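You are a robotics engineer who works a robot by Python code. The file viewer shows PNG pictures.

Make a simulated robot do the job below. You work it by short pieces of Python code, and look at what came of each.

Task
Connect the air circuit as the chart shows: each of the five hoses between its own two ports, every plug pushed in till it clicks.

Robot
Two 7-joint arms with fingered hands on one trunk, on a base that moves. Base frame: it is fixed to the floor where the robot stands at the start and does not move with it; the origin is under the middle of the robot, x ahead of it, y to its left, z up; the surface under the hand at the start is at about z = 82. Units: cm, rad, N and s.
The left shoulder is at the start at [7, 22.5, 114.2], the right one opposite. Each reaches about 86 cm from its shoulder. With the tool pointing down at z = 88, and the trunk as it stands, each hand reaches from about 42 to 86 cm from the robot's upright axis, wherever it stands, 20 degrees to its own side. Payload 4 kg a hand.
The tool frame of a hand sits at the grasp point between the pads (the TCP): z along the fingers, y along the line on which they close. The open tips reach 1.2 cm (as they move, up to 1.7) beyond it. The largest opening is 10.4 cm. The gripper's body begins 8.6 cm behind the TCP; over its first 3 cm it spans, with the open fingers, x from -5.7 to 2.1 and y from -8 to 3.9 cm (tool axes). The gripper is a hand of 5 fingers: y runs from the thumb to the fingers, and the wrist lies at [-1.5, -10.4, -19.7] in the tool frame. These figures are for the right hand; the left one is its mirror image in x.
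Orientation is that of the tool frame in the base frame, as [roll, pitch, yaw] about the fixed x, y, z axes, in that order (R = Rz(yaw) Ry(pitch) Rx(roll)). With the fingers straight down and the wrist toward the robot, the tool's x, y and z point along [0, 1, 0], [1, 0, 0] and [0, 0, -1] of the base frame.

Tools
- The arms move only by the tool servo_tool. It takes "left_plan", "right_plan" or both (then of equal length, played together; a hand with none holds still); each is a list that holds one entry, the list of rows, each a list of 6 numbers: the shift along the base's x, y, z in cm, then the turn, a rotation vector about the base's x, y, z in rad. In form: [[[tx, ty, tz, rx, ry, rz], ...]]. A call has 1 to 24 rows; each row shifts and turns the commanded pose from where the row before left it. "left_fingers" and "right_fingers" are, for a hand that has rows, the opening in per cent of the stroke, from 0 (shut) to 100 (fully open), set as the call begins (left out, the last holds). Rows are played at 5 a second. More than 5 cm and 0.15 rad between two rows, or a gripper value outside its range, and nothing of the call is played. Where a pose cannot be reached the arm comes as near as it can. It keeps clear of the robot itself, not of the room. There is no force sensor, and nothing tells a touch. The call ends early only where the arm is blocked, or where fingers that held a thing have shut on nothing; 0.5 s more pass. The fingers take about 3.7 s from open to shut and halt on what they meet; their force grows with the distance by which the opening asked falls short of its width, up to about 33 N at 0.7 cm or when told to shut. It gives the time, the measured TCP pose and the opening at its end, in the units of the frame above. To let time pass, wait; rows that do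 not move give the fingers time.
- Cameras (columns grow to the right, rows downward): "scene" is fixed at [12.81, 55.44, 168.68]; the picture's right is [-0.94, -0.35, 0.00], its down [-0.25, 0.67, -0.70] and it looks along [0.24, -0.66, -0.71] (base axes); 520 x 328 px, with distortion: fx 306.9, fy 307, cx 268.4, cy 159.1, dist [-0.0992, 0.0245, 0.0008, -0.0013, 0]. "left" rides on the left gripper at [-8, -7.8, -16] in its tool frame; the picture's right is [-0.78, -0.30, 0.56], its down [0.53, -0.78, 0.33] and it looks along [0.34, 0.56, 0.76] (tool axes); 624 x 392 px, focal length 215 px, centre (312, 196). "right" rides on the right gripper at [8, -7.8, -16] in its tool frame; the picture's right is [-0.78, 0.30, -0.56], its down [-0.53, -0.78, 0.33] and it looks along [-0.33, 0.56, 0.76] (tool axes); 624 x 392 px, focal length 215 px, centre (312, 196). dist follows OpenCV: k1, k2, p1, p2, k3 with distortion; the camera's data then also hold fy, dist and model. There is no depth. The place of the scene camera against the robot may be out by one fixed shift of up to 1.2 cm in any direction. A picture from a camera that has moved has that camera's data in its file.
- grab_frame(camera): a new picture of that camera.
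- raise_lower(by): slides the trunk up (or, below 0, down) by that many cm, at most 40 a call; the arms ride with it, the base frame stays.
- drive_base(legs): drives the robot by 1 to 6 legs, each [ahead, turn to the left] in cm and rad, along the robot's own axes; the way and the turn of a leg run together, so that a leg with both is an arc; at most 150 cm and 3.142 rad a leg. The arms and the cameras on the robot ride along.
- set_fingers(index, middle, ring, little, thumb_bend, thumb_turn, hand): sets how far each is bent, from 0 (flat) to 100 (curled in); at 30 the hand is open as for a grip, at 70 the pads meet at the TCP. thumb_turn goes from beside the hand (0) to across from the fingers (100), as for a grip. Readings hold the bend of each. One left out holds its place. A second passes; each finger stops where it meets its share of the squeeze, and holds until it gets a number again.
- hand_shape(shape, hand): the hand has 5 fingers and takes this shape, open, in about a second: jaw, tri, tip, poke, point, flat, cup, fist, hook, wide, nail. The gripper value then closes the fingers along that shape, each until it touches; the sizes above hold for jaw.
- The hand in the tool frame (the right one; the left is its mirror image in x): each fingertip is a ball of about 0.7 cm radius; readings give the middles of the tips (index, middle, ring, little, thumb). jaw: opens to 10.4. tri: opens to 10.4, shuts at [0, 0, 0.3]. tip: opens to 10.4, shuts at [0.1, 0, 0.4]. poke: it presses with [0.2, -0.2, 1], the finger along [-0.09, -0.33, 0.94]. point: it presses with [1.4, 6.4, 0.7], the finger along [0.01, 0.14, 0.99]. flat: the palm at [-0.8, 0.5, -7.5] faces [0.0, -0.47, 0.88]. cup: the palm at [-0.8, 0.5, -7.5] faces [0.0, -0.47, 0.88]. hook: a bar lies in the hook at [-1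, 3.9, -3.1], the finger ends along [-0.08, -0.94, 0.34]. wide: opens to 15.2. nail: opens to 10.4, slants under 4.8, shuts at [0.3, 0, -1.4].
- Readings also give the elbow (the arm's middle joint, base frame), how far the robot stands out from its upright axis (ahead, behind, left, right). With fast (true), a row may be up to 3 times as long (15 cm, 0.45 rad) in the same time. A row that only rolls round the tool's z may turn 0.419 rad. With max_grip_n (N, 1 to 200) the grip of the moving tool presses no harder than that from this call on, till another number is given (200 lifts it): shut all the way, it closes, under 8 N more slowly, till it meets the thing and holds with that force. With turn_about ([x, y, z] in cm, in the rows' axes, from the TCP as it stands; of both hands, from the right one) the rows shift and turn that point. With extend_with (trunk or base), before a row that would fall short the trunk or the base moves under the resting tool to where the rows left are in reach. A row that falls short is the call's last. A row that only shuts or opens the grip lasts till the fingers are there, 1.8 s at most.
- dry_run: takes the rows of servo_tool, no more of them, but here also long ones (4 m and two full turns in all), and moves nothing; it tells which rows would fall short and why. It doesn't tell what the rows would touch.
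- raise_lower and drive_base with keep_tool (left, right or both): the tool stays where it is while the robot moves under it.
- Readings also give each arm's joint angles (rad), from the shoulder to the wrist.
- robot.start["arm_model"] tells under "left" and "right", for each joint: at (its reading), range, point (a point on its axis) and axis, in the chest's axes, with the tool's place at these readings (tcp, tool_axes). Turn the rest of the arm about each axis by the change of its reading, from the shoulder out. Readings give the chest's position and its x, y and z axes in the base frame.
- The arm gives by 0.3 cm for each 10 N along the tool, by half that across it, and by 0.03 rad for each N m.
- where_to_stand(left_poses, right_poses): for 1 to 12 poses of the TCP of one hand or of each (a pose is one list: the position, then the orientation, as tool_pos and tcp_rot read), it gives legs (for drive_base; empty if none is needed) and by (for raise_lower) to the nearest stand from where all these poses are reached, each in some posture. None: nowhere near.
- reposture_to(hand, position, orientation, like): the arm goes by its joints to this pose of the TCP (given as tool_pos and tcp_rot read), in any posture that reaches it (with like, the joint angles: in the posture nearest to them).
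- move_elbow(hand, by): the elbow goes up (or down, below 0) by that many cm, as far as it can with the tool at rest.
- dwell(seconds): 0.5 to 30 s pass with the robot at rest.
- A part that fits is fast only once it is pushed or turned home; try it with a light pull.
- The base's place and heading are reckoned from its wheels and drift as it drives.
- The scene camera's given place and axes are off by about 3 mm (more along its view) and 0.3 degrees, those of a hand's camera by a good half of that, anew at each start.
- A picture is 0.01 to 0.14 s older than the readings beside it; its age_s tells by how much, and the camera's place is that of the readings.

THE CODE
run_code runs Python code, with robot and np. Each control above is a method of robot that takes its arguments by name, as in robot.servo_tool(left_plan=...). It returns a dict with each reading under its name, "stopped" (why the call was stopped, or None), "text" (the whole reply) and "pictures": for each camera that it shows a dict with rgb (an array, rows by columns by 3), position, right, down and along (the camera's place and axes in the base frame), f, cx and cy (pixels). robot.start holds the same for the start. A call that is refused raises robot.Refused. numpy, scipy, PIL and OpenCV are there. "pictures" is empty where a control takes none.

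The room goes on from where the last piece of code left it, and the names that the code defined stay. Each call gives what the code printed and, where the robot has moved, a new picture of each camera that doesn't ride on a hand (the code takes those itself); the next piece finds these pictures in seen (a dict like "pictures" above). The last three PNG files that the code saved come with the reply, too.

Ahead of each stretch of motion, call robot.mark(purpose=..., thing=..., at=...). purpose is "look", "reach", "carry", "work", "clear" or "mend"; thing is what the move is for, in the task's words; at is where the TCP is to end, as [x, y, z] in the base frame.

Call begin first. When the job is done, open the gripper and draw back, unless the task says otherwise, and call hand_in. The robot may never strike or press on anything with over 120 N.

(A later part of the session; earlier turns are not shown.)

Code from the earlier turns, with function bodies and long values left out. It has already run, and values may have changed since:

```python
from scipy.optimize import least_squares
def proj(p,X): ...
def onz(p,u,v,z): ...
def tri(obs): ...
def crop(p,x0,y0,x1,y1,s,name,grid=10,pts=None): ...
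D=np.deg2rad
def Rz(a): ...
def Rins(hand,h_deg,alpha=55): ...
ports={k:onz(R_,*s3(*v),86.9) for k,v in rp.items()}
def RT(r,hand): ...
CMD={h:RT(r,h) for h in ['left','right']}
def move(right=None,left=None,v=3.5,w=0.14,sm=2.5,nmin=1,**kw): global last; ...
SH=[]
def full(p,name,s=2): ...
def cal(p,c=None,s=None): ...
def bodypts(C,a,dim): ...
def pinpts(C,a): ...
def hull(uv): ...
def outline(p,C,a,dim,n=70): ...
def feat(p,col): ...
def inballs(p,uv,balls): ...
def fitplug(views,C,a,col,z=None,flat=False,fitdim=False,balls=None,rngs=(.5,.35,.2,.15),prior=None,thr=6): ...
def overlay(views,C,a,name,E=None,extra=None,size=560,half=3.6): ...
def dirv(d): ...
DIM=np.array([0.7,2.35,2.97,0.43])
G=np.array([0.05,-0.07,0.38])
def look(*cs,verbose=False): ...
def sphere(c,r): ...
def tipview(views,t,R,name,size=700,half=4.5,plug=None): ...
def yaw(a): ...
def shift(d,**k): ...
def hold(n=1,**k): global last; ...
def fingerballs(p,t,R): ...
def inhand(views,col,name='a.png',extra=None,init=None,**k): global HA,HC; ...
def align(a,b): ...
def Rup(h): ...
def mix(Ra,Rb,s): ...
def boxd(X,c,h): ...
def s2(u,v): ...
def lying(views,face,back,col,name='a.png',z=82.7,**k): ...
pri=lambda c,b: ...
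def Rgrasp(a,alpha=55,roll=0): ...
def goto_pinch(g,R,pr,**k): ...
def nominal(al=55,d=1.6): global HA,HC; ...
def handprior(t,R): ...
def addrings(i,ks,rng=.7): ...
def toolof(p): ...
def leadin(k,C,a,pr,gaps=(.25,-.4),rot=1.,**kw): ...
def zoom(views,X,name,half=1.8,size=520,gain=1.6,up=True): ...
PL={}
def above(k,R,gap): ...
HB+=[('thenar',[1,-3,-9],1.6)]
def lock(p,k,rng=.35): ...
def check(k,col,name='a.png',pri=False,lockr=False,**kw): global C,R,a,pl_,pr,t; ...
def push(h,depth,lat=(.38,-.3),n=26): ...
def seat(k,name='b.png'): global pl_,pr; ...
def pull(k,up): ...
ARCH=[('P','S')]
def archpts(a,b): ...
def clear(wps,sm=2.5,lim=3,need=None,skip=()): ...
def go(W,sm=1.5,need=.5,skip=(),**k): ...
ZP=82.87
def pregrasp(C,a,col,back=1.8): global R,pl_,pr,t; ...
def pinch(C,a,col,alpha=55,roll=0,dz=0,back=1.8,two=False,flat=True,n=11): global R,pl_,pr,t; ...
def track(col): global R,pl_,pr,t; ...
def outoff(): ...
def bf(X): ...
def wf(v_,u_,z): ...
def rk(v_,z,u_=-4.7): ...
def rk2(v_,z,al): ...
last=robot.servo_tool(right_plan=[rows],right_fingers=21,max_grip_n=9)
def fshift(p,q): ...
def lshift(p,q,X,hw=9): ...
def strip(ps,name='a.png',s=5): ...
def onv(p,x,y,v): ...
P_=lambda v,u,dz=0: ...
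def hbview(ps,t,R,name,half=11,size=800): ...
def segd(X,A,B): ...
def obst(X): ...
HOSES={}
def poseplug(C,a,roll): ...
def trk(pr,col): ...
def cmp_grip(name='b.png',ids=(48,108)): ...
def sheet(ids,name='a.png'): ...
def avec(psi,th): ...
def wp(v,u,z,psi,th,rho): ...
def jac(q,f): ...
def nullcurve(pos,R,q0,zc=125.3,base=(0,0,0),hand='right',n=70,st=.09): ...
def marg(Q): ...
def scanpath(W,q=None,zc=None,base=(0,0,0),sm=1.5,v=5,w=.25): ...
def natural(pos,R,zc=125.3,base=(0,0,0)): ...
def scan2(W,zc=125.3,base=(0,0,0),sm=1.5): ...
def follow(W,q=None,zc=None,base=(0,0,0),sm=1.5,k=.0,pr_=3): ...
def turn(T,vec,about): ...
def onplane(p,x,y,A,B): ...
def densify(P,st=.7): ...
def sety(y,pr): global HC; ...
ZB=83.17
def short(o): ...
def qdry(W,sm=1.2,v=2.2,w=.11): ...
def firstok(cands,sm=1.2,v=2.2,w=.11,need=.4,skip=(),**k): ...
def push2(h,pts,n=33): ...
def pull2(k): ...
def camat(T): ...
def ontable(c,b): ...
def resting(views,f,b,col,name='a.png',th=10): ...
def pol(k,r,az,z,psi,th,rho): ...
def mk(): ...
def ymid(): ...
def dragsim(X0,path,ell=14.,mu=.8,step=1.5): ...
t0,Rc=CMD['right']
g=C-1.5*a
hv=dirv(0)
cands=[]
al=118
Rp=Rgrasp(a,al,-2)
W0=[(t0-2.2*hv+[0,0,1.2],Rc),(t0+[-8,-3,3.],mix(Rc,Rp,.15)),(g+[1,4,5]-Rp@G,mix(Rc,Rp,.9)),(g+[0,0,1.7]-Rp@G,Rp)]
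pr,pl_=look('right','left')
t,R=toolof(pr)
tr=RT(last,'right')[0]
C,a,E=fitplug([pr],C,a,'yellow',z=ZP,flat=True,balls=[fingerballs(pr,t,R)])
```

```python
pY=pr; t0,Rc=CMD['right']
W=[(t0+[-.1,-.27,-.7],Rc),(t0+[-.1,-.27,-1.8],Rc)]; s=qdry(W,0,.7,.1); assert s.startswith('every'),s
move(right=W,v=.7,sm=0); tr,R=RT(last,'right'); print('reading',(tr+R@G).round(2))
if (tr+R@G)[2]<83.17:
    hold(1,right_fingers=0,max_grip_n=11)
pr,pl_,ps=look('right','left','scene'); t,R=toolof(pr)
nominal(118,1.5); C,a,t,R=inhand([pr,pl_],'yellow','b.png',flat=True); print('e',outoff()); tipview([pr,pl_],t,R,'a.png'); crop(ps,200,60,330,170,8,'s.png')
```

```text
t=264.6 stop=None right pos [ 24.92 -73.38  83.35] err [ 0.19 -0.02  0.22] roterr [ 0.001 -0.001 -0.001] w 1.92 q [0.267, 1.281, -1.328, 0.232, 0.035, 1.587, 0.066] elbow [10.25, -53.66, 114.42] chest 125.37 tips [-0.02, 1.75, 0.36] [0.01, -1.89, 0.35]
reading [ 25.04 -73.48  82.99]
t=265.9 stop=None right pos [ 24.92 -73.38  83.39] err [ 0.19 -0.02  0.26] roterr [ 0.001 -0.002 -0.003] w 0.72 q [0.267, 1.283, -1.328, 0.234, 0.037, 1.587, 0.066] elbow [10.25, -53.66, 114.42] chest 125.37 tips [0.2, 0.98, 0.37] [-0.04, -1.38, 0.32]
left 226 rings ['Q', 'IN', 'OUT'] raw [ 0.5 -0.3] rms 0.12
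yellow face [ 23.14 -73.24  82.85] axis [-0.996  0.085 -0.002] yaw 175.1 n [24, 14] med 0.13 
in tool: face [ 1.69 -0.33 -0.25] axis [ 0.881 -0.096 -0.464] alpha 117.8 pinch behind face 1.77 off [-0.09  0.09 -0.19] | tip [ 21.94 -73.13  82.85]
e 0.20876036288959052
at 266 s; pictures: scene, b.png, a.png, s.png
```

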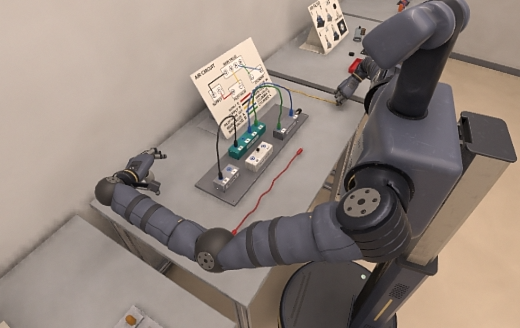

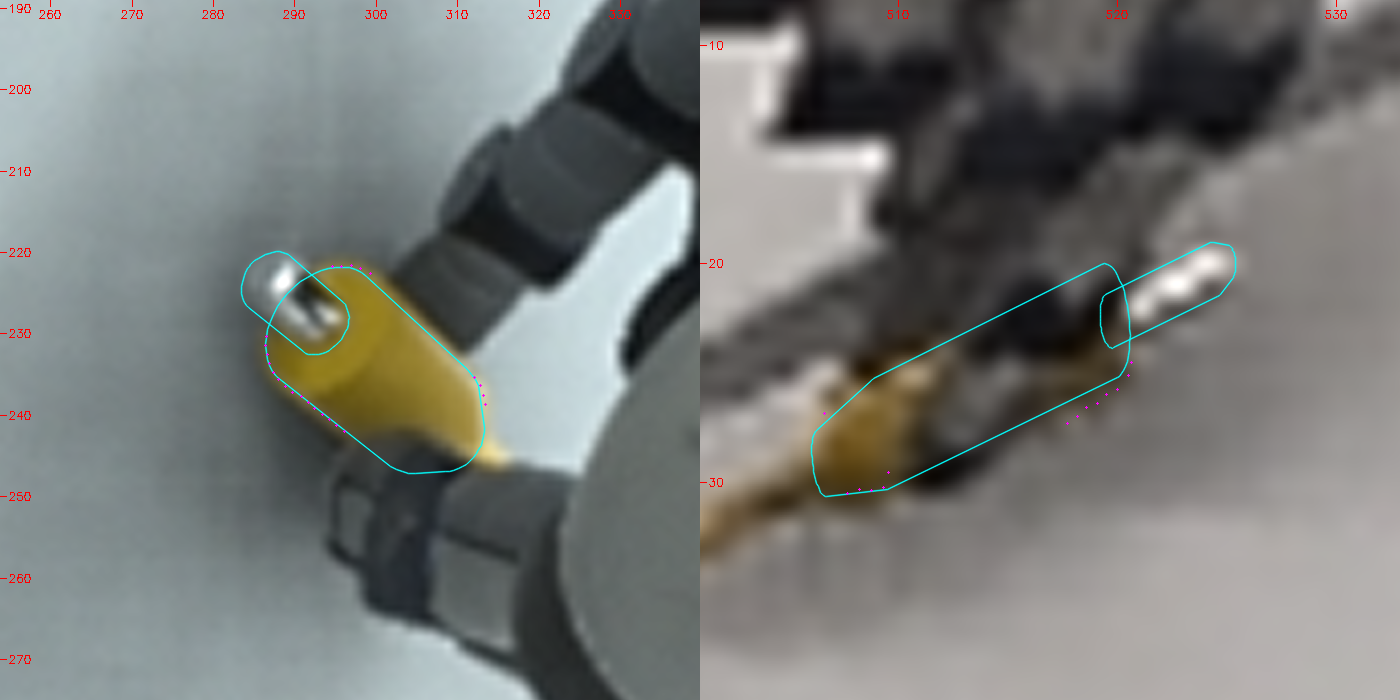

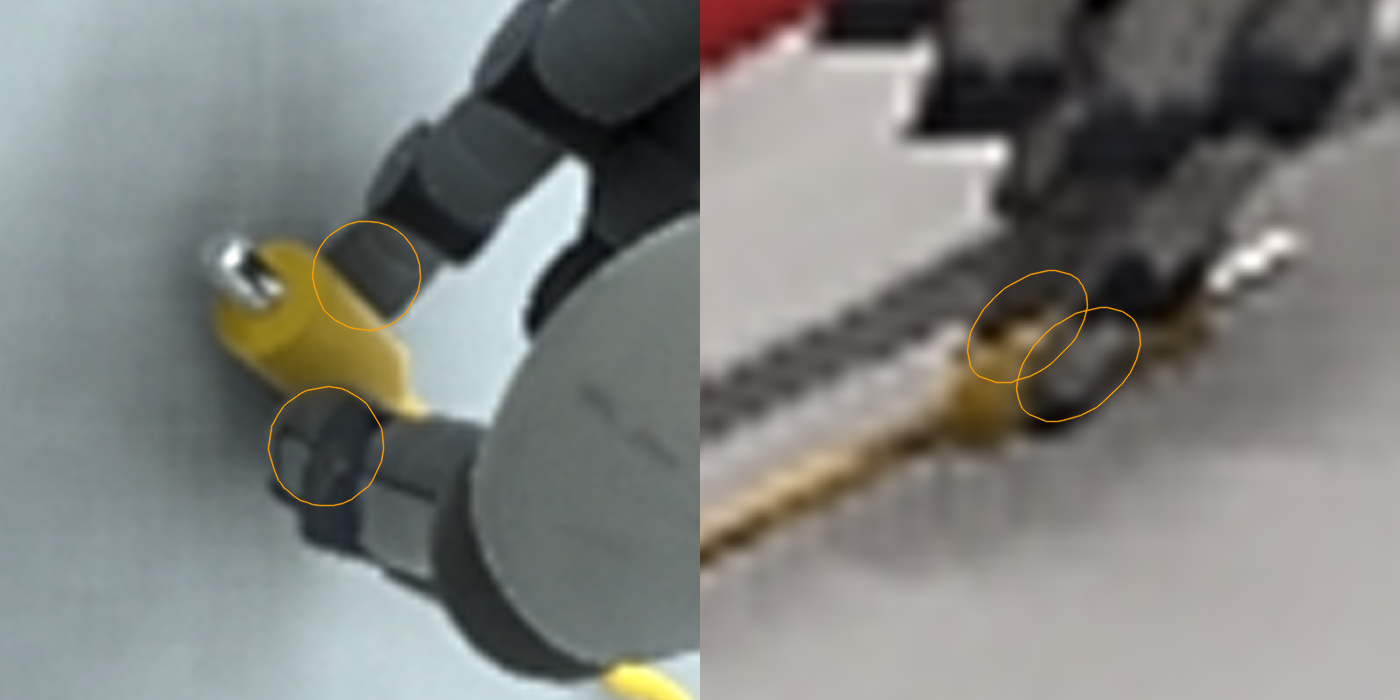

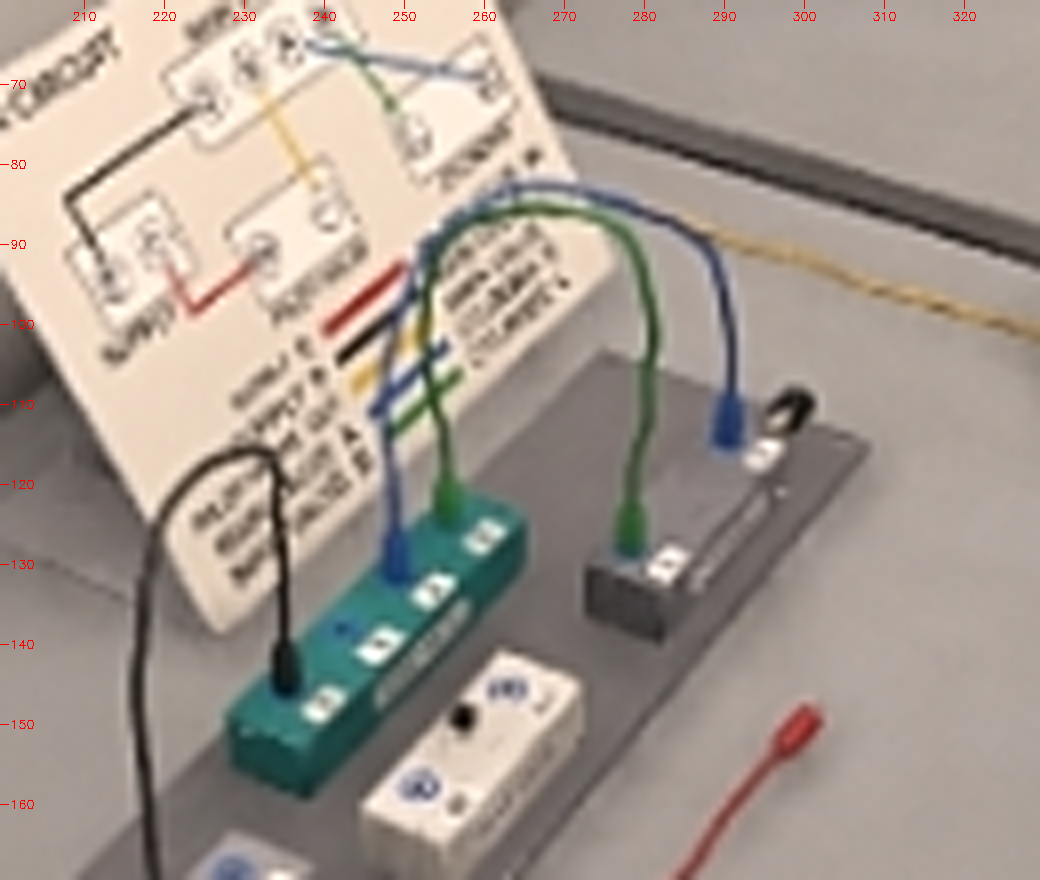

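```python
def curve3(A,B,obs,top=18):
    """smooth hose from plug top A to plug top B through polylines seen in several views"""
    n=22; s=np.linspace(0,np.pi,n); X0=(A+B)/2-np.cos(s)[:,None]*(B-A)/2+np.sin(s)[:,None]**.8*np.array([0,0,top]); X0=np.nan_to_num(X0); D_=densify(X0,.1); X0=D_[np.linspace(0,len(D_)-1,n).astype(int)]
    O=[(p,densify(np.array(q,float),.3)) for p,q in obs]
    def f(x):
        X=np.r_[[A],x.reshape(-1,3),[B]]; e=[]
        for p,q in O: e.append(np.linalg.norm(proj(p,X)[:,None]-q[None],axis=2).min(1))
        l=np.linalg.norm(np.diff(X,axis=0),axis=1); e.append((l-42/(n-1))*8); e.append(np.diff(np.r_[[A-[0,0,2]],X,[B-[0,0,2]]],2,axis=0).ravel()*1.2); return np.concatenate(e)
    s=least_squares(f,X0[1:-1].ravel(),max_nfev=60); return np.r_[[A],s.x.reshape(-1,3),[B]],s.cost
gq=[s2(*q) for q in [(836,286),(880,281),(930,279),(975,270),(1010,250),(1040,218),(1051,192),(1030,178),(990,179),(945,190),(900,206),(860,226),(826,235)]]
sq=[(255.3,119),(253.5,109),(252.4,100),(254,91),(259,86.5),(267,85.3),(275,87),(279.5,92),(281.3,101),(280.3,111),(278.4,122)]
Xg,c_=curve3(ports['B']+[0,0,3],ports['L']+[0,0,3],[(pY,gq),(ps,sq)]); print(c_); print(np.array([bf(x) for x in Xg[::2]]).round(1))
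ARCH.remove(('B','L')); HOSES['green']=densify(Xg)
t0,Rc=CMD['right']
WD1=[(t0+[-.5,.1,.9],Rc),wp(-18.5,-35,84.2,167,0,0),wp(-22,-27,84.2,149,0,0),wp(-22.3,-17,84.2,130,0,0),wp(-20,-4,84.3,113,0,0)]
robot.mark(purpose='carry',thing='yellow hose plug',at=wf(-4,40,84.8).round(1).tolist())
firstok([WD1],sm=1.2,v=2.2,w=.1)
pr,pl_,ps=look('right','left','scene'); C,a=trk(pr,'yellow'); crop(ps,230,60,380,190,6,'s.png'); full(pr,'r.png')
```

```text
14.026511049868049
[[  9.3   3.   90.3]
 [  9.4   2.6  94.3]
 [  9.8   2.5  98.2]
 [  9.4   1.9 102.1]
 [  7.1   1.4 105.3]
 [  3.9   2.1 107.6]
 [  0.3   1.6 107.1]
 [ -1.7   0.6 104. ]
 [ -2.   -0.  100. ]
 [ -1.4  -0.6  96.1]
 [ -0.4  -0.7  92.2]]
clearance {'table': (-0.2, 'tips', 0.0)}
every row is in reach
t=270.2 stop=None right pos [ 24.01 -40.05  85.12] err [0.05 0.05 0.25] roterr [-0.     0.004  0.   ] w 0.72 q [0.12, 1.672, -1.485, 2.429, 2.501, 1.066, -1.648] elbow [7.09, -55.74, 126.62] chest 125.37 tips [0.2, 0.98, 0.37] [0.17, -1.27, 0.33]
left 229 rings ['Q', 'IN'] raw [ 0.49 -0.22] rms 0.09
yellow face [ 23.41 -38.27  84.46] axis [-0.287  0.958  0.002] yaw 106.7 n [24] med 0.05 
image: face [293.22 226.63] was [293.32 229.05] mid [301.15 235.64] was [301.79 236.29]
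at 270 s; pictures: scene, s.png, r.png
```

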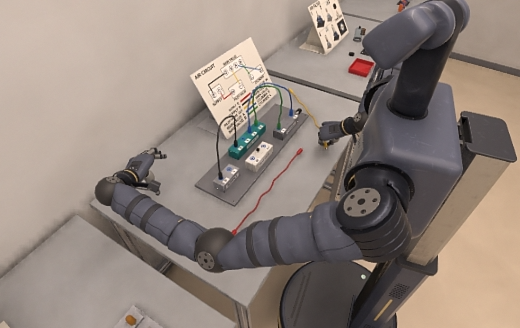

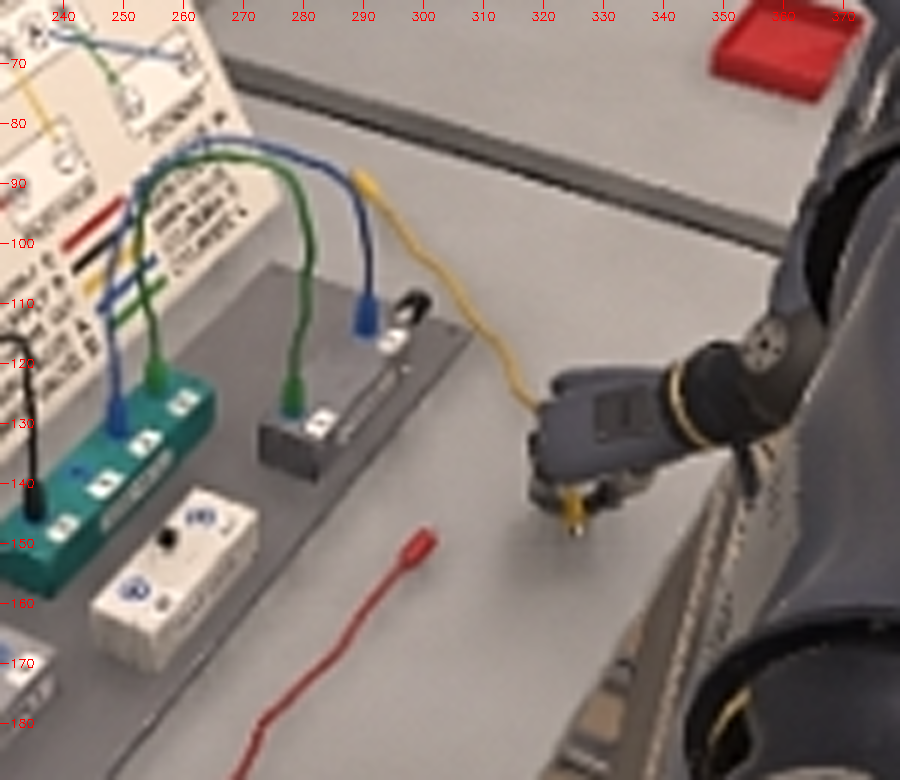

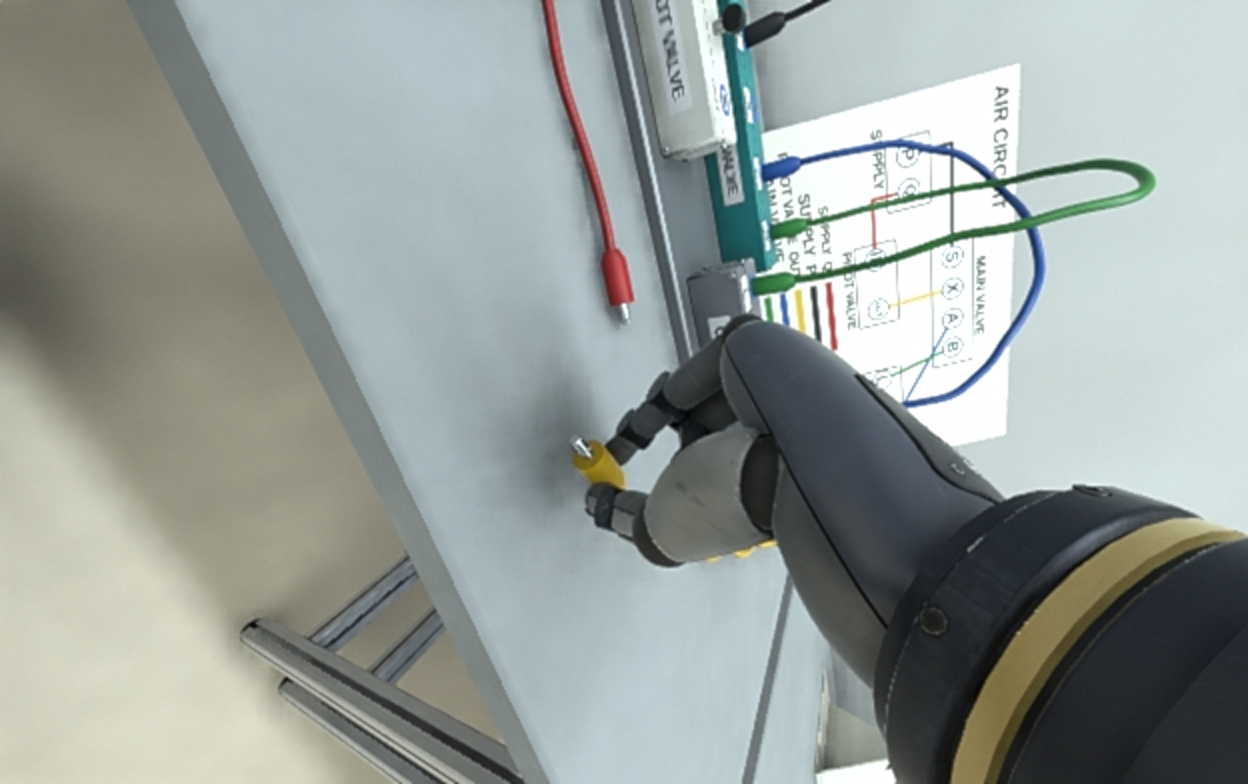

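```python
t,R=toolof(pr); HC=R.T@(C-t); HA=R.T@a; hc,ha=HC.copy(),HA.copy()
def rest(vm): return [wp(vm-1.5,8,84.4,99,0,0),wp(vm,20,84.5,92,0,0),wp(-10,33,84.6,80,0,5),wp(-4,39.8,84.5,72,0,12)]
WD2=rest(-16)
nominal(55,1.6)
WX=[wp(-4,39.8,84.,72,0,12),wp(-7,37,86.2,72,13,12),wp(-8,31,88.5,70,35,15),wp(-6,24,92.3,62,55,5),wp(2,16,93,50,78,-35),wp(9.3,13,91.1,40,90,-58)]
HC,HA=hc,ha
print(qdry(WD2)); print(qdry(WD2+WX[:1])); print(qdry(WD2+WX)); print(yaw(WX[-1][1][:,2])); follow(WD2+WX,pr_=6);
```

```text
every row is in reach
every row is in reach
right hand would fall short: row 19, 20, 21, 22, 23, 24 (row 19: the arm would meet the robot's body; short by 2.7 cm and 0.227 rad; no clear posture 
162.0
0 [ 0.12  1.66 -1.49  2.42  2.49  1.07 -1.64] 0.09 [  7.  -55.5 126.5]
6 [ 0.19  1.37 -1.41  2.49  2.73  1.38 -1.9 ] 0.02 [  8.9 -54.4 117.2]
12 [ 0.28  0.96 -1.36  2.45  2.83  1.75 -2.07] 0.03 [ 13.1 -48.4 105.7]
18 [ 0.36  0.57 -1.34  2.28  2.83  2.   -2.14] 0.01 [ 17.7 -38.8  98.7]
24 [ 0.45  0.27 -1.3   1.99  2.8   2.09 -2.12] -0.08 [ 21.6 -29.4  96.6]
30 [ 0.55  0.01 -1.27  1.61  2.74  2.06 -2.04] -0.05 [ 24.8 -20.9  97.6]
36 [ 0.51  0.06 -1.19  1.67  2.74  1.85 -1.86] 0.12 [ 23.7 -22.5  96.9]
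42 [ 0.38  0.27 -1.12  1.89  2.78  1.48 -1.64] 0.09 [ 19.7 -29.6  95.7]
48 [ 0.27  0.46 -1.08  2.03  2.77  1.2  -1.47] 0.09 [ 16.1 -35.4  96.4]
54 [ 0.37  0.44 -1.14  2.19  2.83  1.7  -1.8 ] 0.03 [ 18.8 -35.   97.2]
60 [ 0.51  0.36 -1.04  2.15  2.96  2.15 -2.02] -0.14 [ 23.2 -32.6  98.4]
66 [ 0.62  0.28 -0.88  1.87  3.05  2.38 -2.07] -0.37 [ 26.7 -30.2 100. ]
72 [ 0.74  0.21 -0.74  1.47  3.08  2.48 -2.04] -0.48 [ 30.  -28.2 102.4]
78 [ 0.94  0.12 -0.62  0.86  3.08  2.44 -1.95] -0.43 [ 34.4 -25.2 107.2]
84 [  1.62   0.41  -9.12  -9.4  -10.26  -4.83   7.37] -9.43 [ 37.6 -34.9 125.1]
85 [ 15.78   5.35  -9.77  -8.76 -20.19 -20.67  27.2 ] -24.19 [  7.4   3.7 145.6]
at 270 s; pictures: scene
```

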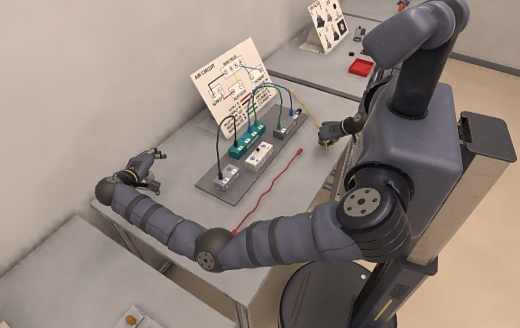

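```python
nominal(55,1.6)
VX=[(-7,37,86.2,72,13,20),(-8,31,88.5,70,33,38),(-6,24,92.3,62,50,62),(2,16,93,50,72,98),(9.3,13,91.1,40,90,121)]
WX=[wp(-4,39.8,84.,72,0,12)]+[wp(*x) for x in VX]
HC,HA=hc,ha
print(qdry(WD2+WX)); print(yaw(WX[-1][1][:,2])); clear(WD2+WX,sm=1.); follow(WD2+WX,pr_=6);
```

```text
every row is in reach
-18.999999999999996
clearance {'table': (0.8, 'tips', 0.6), 'supply': (2.3, 'index', 0.6), 'button': (2.8, 'tips', 0.89), 'plugS': (2.2, 'index', 0.99), 'plugA': (2.6, 'tips', 0.99), 'board': (0.4, 'tips', 0.6), 'hosePS': (1.2, 'index', 0.99), 'hoseAR': (2.3, 'thumb', 0.99), 'green': (2.0, 'wrist', 0.99)}
0 [ 0.12  1.66 -1.49  2.42  2.49  1.07 -1.64] 0.09 [  7.  -55.5 126.5]
6 [ 0.19  1.37 -1.41  2.49  2.73  1.38 -1.9 ] 0.02 [  8.9 -54.4 117.2]
12 [ 0.28  0.96 -1.36  2.45  2.83  1.75 -2.07] 0.03 [ 13.1 -48.4 105.8]
18 [ 0.36  0.58 -1.34  2.28  2.83  2.   -2.14] 0.01 [ 17.6 -38.9  98.7]
24 [ 0.45  0.27 -1.3   1.99  2.8   2.09 -2.12] -0.08 [ 21.6 -29.5  96.6]
30 [ 0.55  0.01 -1.27  1.61  2.74  2.06 -2.04] -0.05 [ 24.8 -21.   97.5]
36 [ 0.51  0.05 -1.19  1.66  2.74  1.86 -1.86] 0.12 [ 23.8 -22.4  96.9]
42 [ 0.38  0.27 -1.12  1.89  2.78  1.49 -1.64] 0.09 [ 19.8 -29.5  95.7]
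48 [ 0.26  0.46 -1.1   2.01  2.69  1.14 -1.44] 0.18 [ 15.6 -35.5  96.2]
54 [ 0.27  0.53 -1.23  2.17  2.5   1.4  -1.72] 0.35 [ 15.5 -37.5  97.2]
60 [ 0.32  0.69 -1.33  2.27  2.34  1.45 -1.97] 0.25 [ 15.8 -41.9 100.1]
66 [ 0.42  0.96 -1.38  2.31  2.32  1.25 -2.14] 0.21 [ 15.8 -48.3 106.7]
72 [ 0.59  1.2  -1.4   2.2   2.38  0.82 -2.27] 0.31 [ 15.  -52.5 114.1]
78 [ 0.95  1.22 -1.56  1.97  2.91  0.4  -2.76] -0.04 [ 17.7 -52.8 117.7]
at 270 s; pictures: scene
```

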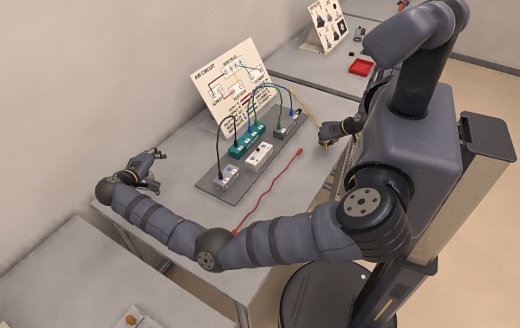

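```python
go(WD2,sm=1.5,need=.4,v=2.4,w=.1)
pr,pl_,ps=look('right','left','scene'); t,R=toolof(pr); tr=RT(last,'right')[0]
C,a,t,R=inhand([pr,pl_],'yellow','a.png'); print('mid',bf(C-1.5*a),'e',outoff(),'cam-reading',(t-tr).round(2)); crop(ps,180,80,340,240,6,'s.png'); full(pl_,'l.png')
```

```text
clearance {'table': (1.6, 'tips', 0.98), 'board': (0.9, 'tips', 0.98)}
rows 16 every row is in reach
right fingertips at the last pose, as now bent (base frame): [[48.1, -0.2, 85.1], [46.3, 2.4, 90.8], [45.5, 1.5, 92.1], [45.0, 0.8, 93.0], [45.9, 0.5, 84.7]]
t=275.3 stop=None right pos [47.11  0.21 85.21] err [0.05 0.12 0.11] roterr [ 0.004 -0.001  0.006] w 0.69 q [0.541, -0.113, -1.187, 1.421, 2.627, 1.997, -2.049] elbow [24.32, -17.06, 97.63] chest 125.36 tips [0.16, 0.99, 0.43] [0.12, -1.37, 0.3]
left 232 rings ['Q', 'IN', 'OUT'] raw [ 0.47 -0.27] rms 0.11
yellow face [47.59  2.   84.71] axis [0.211 0.977 0.029] yaw 77.8 n [25, 25] med 0.18 
in tool: face [ 1.79 -0.19 -0.29] axis [ 0.859 -0.076 -0.507] alpha 120.5 pinch behind face 1.84 off [-0.16 -0.02 -0.26] | tip [47.84  3.18 84.74]
mid [-3.83 40.03 84.66] e 0.3026623765083707 cam-reading [0.04 0.13 0.1 ]
at 275 s; pictures: scene, a.png, s.png, l.png
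```

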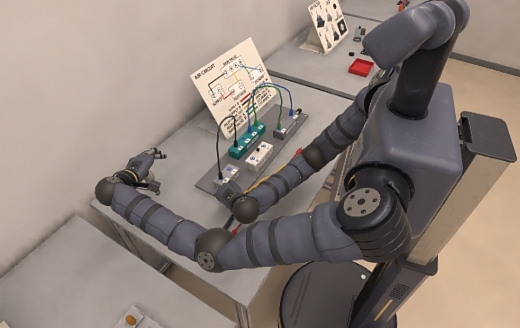

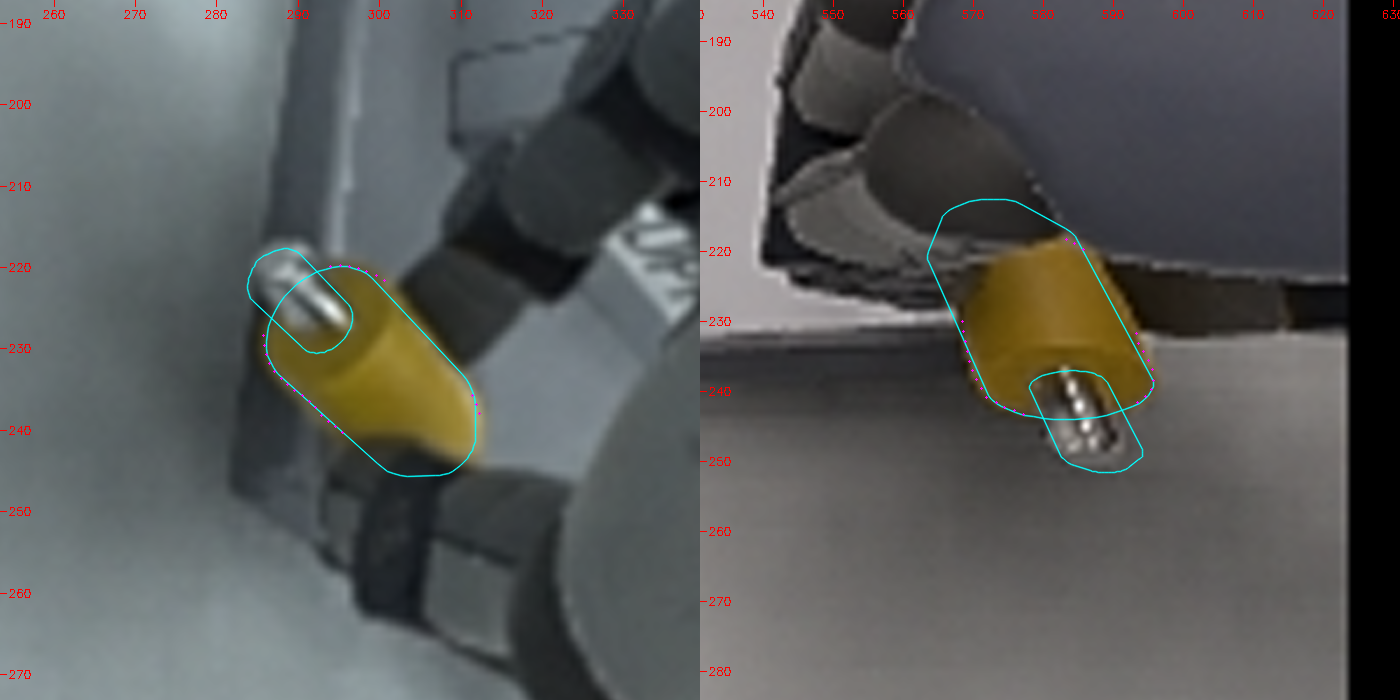

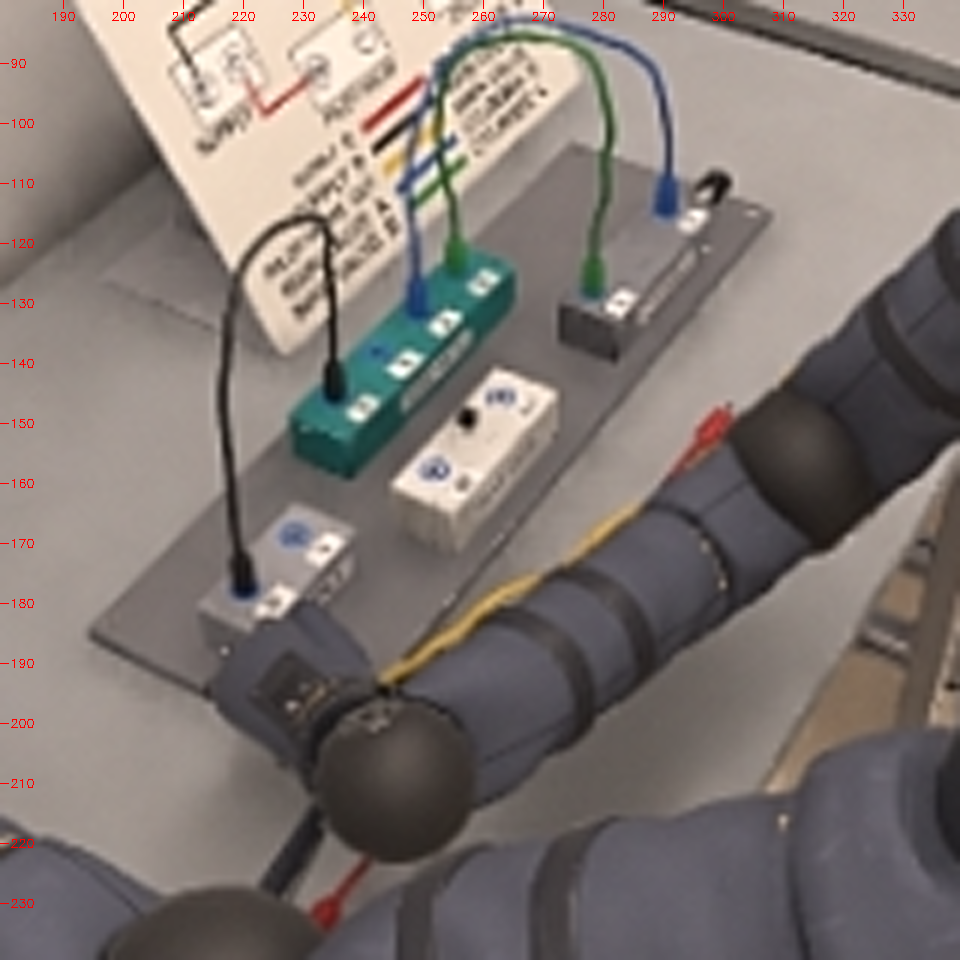

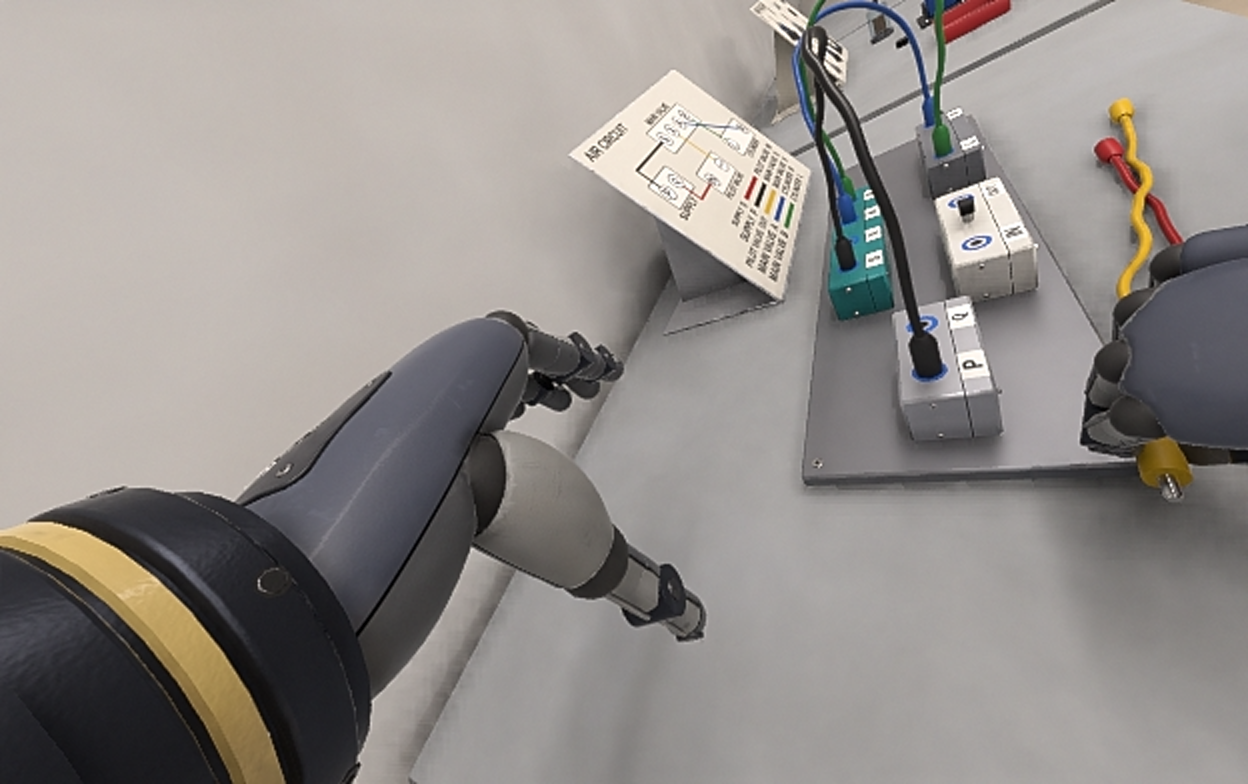

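```python
p_=cal(SH[213]); K=bf(onz(p_,*s2(1170,462),ZB)); print('corner',K,bf(onz(pl_,*s2(1100,464),ZB)))
t0,Rc=CMD['right']; m=C-1.65*a; d=wf(K[0]+.95,K[1],ZB+.7)-m+[0,0,-.1]; print(d)
T2=turn((t0,Rc),[0,0,-D(3)],t0+Rc@G)
move(right=[(T2[0]+d*[1,1,.4],T2[1]),(T2[0]+d,T2[1])],v=.45,sm=0)
pr,pl_=look('right','left'); C,a,t,R=inhand([pr,pl_],'yellow','a.png'); print('rear',bf(C-2.3*a))
if (C-2.3*a)[2]<84.12:
    hold(1,right_fingers=19)
    pr,pl_=look('right','left'); C,a,t,R=inhand([pr,pl_],'yellow','a.png'); print('rear',bf(C-2.3*a),'face',bf(C))
```

```text
corner [-4.55 39.45 83.17] [-2.19 39.36 83.17]
[ 0.163 -0.465 -0.89 ]
t=276.4 stop=None right pos [47.15 -0.28 84.58] err [-0.08  0.1   0.37] roterr [ 0.    -0.008  0.001] w 0.68 q [0.553, -0.122, -1.183, 1.375, 2.642, 2.011, -2.0] elbow [24.59, -16.52, 97.89] chest 125.33 tips [0.27, 1.03, 0.57] [0.12, -1.37, 0.3]
left 235 rings ['Q', 'IN', 'OUT'] raw [-0.79 -0.42] rms 0.09
yellow face [47.82  1.46 83.97] axis [0.232 0.973 0.006] yaw 76.6 n [23, 21] med 0.27 
in tool: face [ 1.78 -0.24 -0.34] axis [ 0.865 -0.112 -0.489] alpha 119.5 pinch behind face 1.87 off [-0.12 -0.04 -0.2 ] | tip [48.1   2.63 83.98]
rear [-3.59 38.74 83.96]
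t=277.9 stop=None right pos [47.22 -0.28 84.36] err [-0.01  0.1   0.15] roterr [ 0.    -0.001  0.005] w 1.94 q [0.552, -0.12, -1.183, 1.374, 2.646, 2.009, -2.0] elbow [24.88, -16.85, 98.07] chest 125.32 tips [0.06, 1.79, 0.39] [0.0, -1.8, 0.35]
left 237 rings ['Q', 'IN', 'OUT'] raw [-0.59 -0.64] rms 0.11
yellow face [46.9   0.54 84.84] axis [-0.709  0.384  0.592] yaw 151.5 n [34, 19] med 0.35 
in tool: face [ 0.31 -0.46 -0.68] axis [-0.243 -0.657 -0.714] alpha -161.2 pinch behind face 0.95 off [-0.49 -0.24  0.38] | tip [46.05  1.   85.55]
rear [-2.44 39.38 83.48] face [-4.2  39.97 84.84]
at 278 s; pictures: scene, a.png
```

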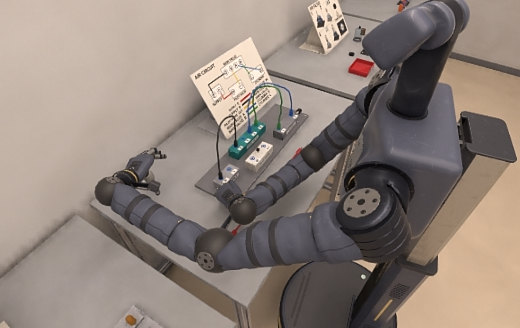

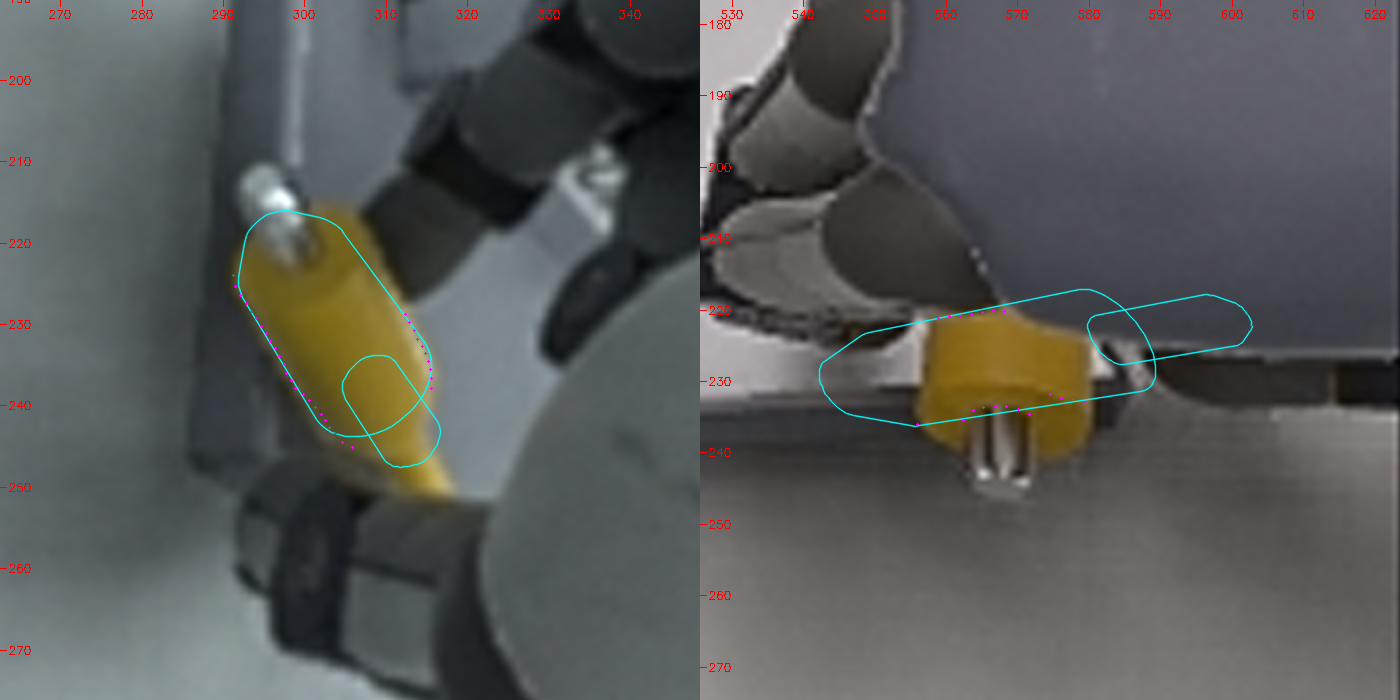

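```python
C0,e=tri([(pr,298.8,221.3),(pl_,568,234.5)]); T0,e2=tri([(pr,294.3,212.7),(pl_,567.7,243.5)]); print(C0,e,T0,e2)
C,a,E=fitplug([pr,pl_],C0,dirv(56),'yellow',flat=True,rngs=(.25,.2,.15),balls=[fingerballs(pr,t,R),[(C0-dirv(56)*2.2+[0,0,.3],1.5)]]); overlay([pr,pl_],C,a,'a.png',E,size=600)
print('face',bf(C),'rear',bf(C-2.3*a),'G',bf(t+R@G),'reading',bf(RT(last,'right')[0]+R@G)); full(pl_,'l.png')
```

```text
[48.2    1.153 84.342] [array([0.6, 0.4]), array([-0.4,  0.6])] [48.699  2.179 84.472] [array([0.3, 0.3]), array([-0.2,  0.3])]
yellow face [48.27  1.22 84.26] axis [0.505 0.863 0.003] yaw 59.7 n [38, 20] med 0.16 
face [-2.97 40.87 84.26] rear [-3.78 38.72 84.25] G [-3.79 39.16 84.12] reading [-3.76 39.08 83.99]
at 278 s; pictures: a.png, l.png
```

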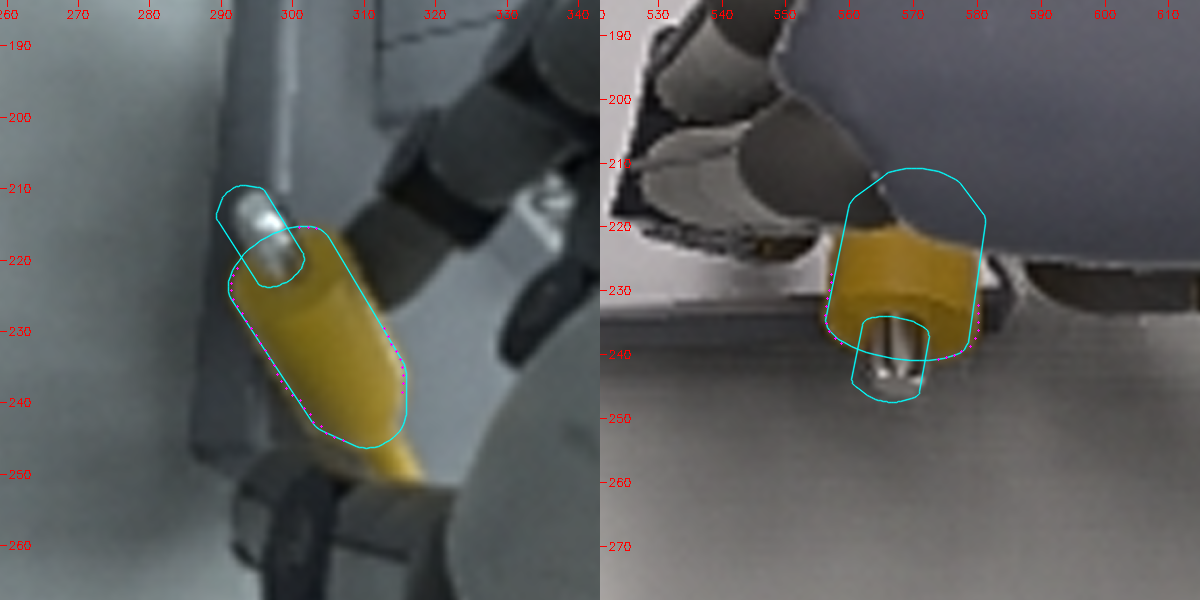

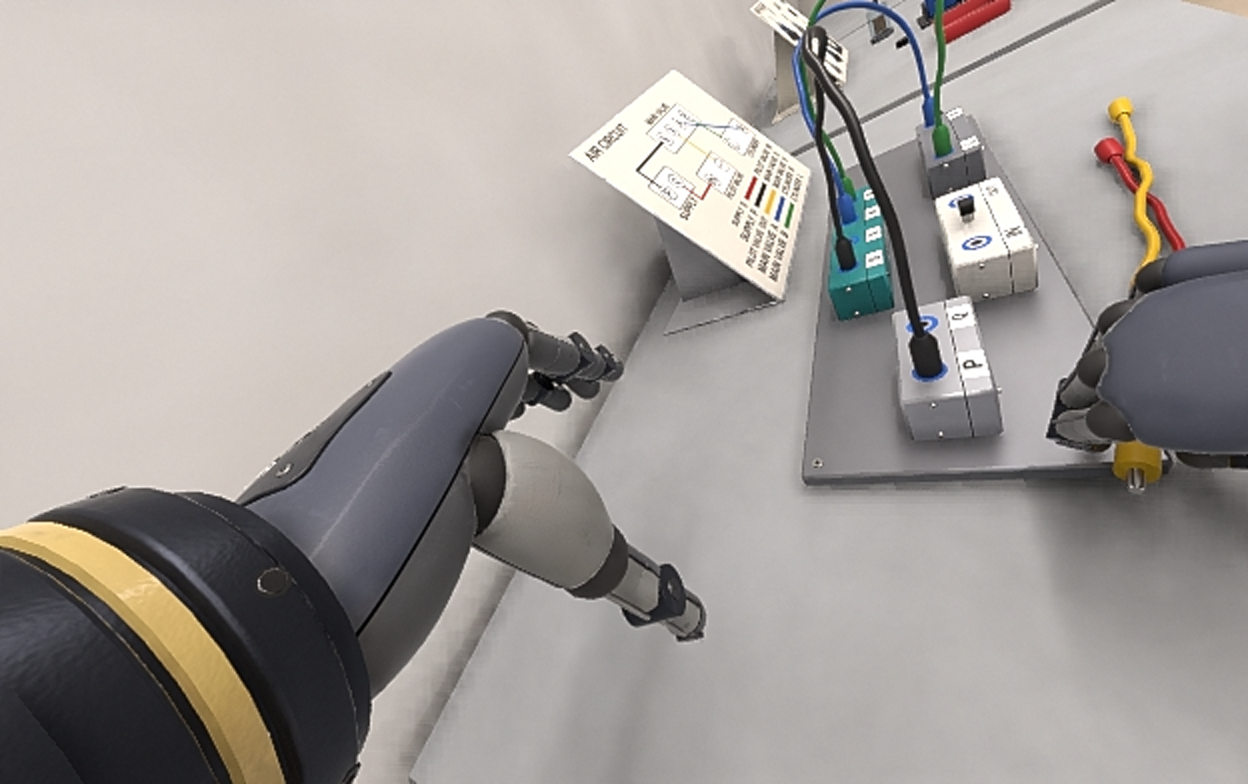

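```python
import inspect
print(C,a,yaw(a),CMD['right'][0])
pr,pl_,ps=look('right','left','scene')
t,R=toolof(pr)
C1,a1,E=fitplug([pr,pl_],C,a,'yellow',balls=[fingerballs(p,t,R) for p in (pr,pl_)])
print(bf(C1),bf(C1-1.6*a1),bf(t+R@G),DIM)
tipview([pr,pl_],t,R,'a.png',plug=(C1,a1))
full(ps,'b.png',3); full(pl_,'c.png',2)
```

```text
[48.265  1.221 84.261] [0.505 0.863 0.003] 59.65943448676456 [47.231 -0.38  84.206]
left 239 rings ['Q', 'IN', 'OUT'] raw [-0.59 -0.65] rms 0.1
yellow face [48.23  1.23 84.3 ] axis [0.462 0.885 0.053] yaw 62.4 n [37, 30] med 0.15 
[-3.01 40.87 84.3 ] [-3.49 39.35 84.21] [-3.79 39.16 84.12] [0.7  2.35 2.97 0.43]
at 278 s; pictures: a.png, b.png, c.png
```

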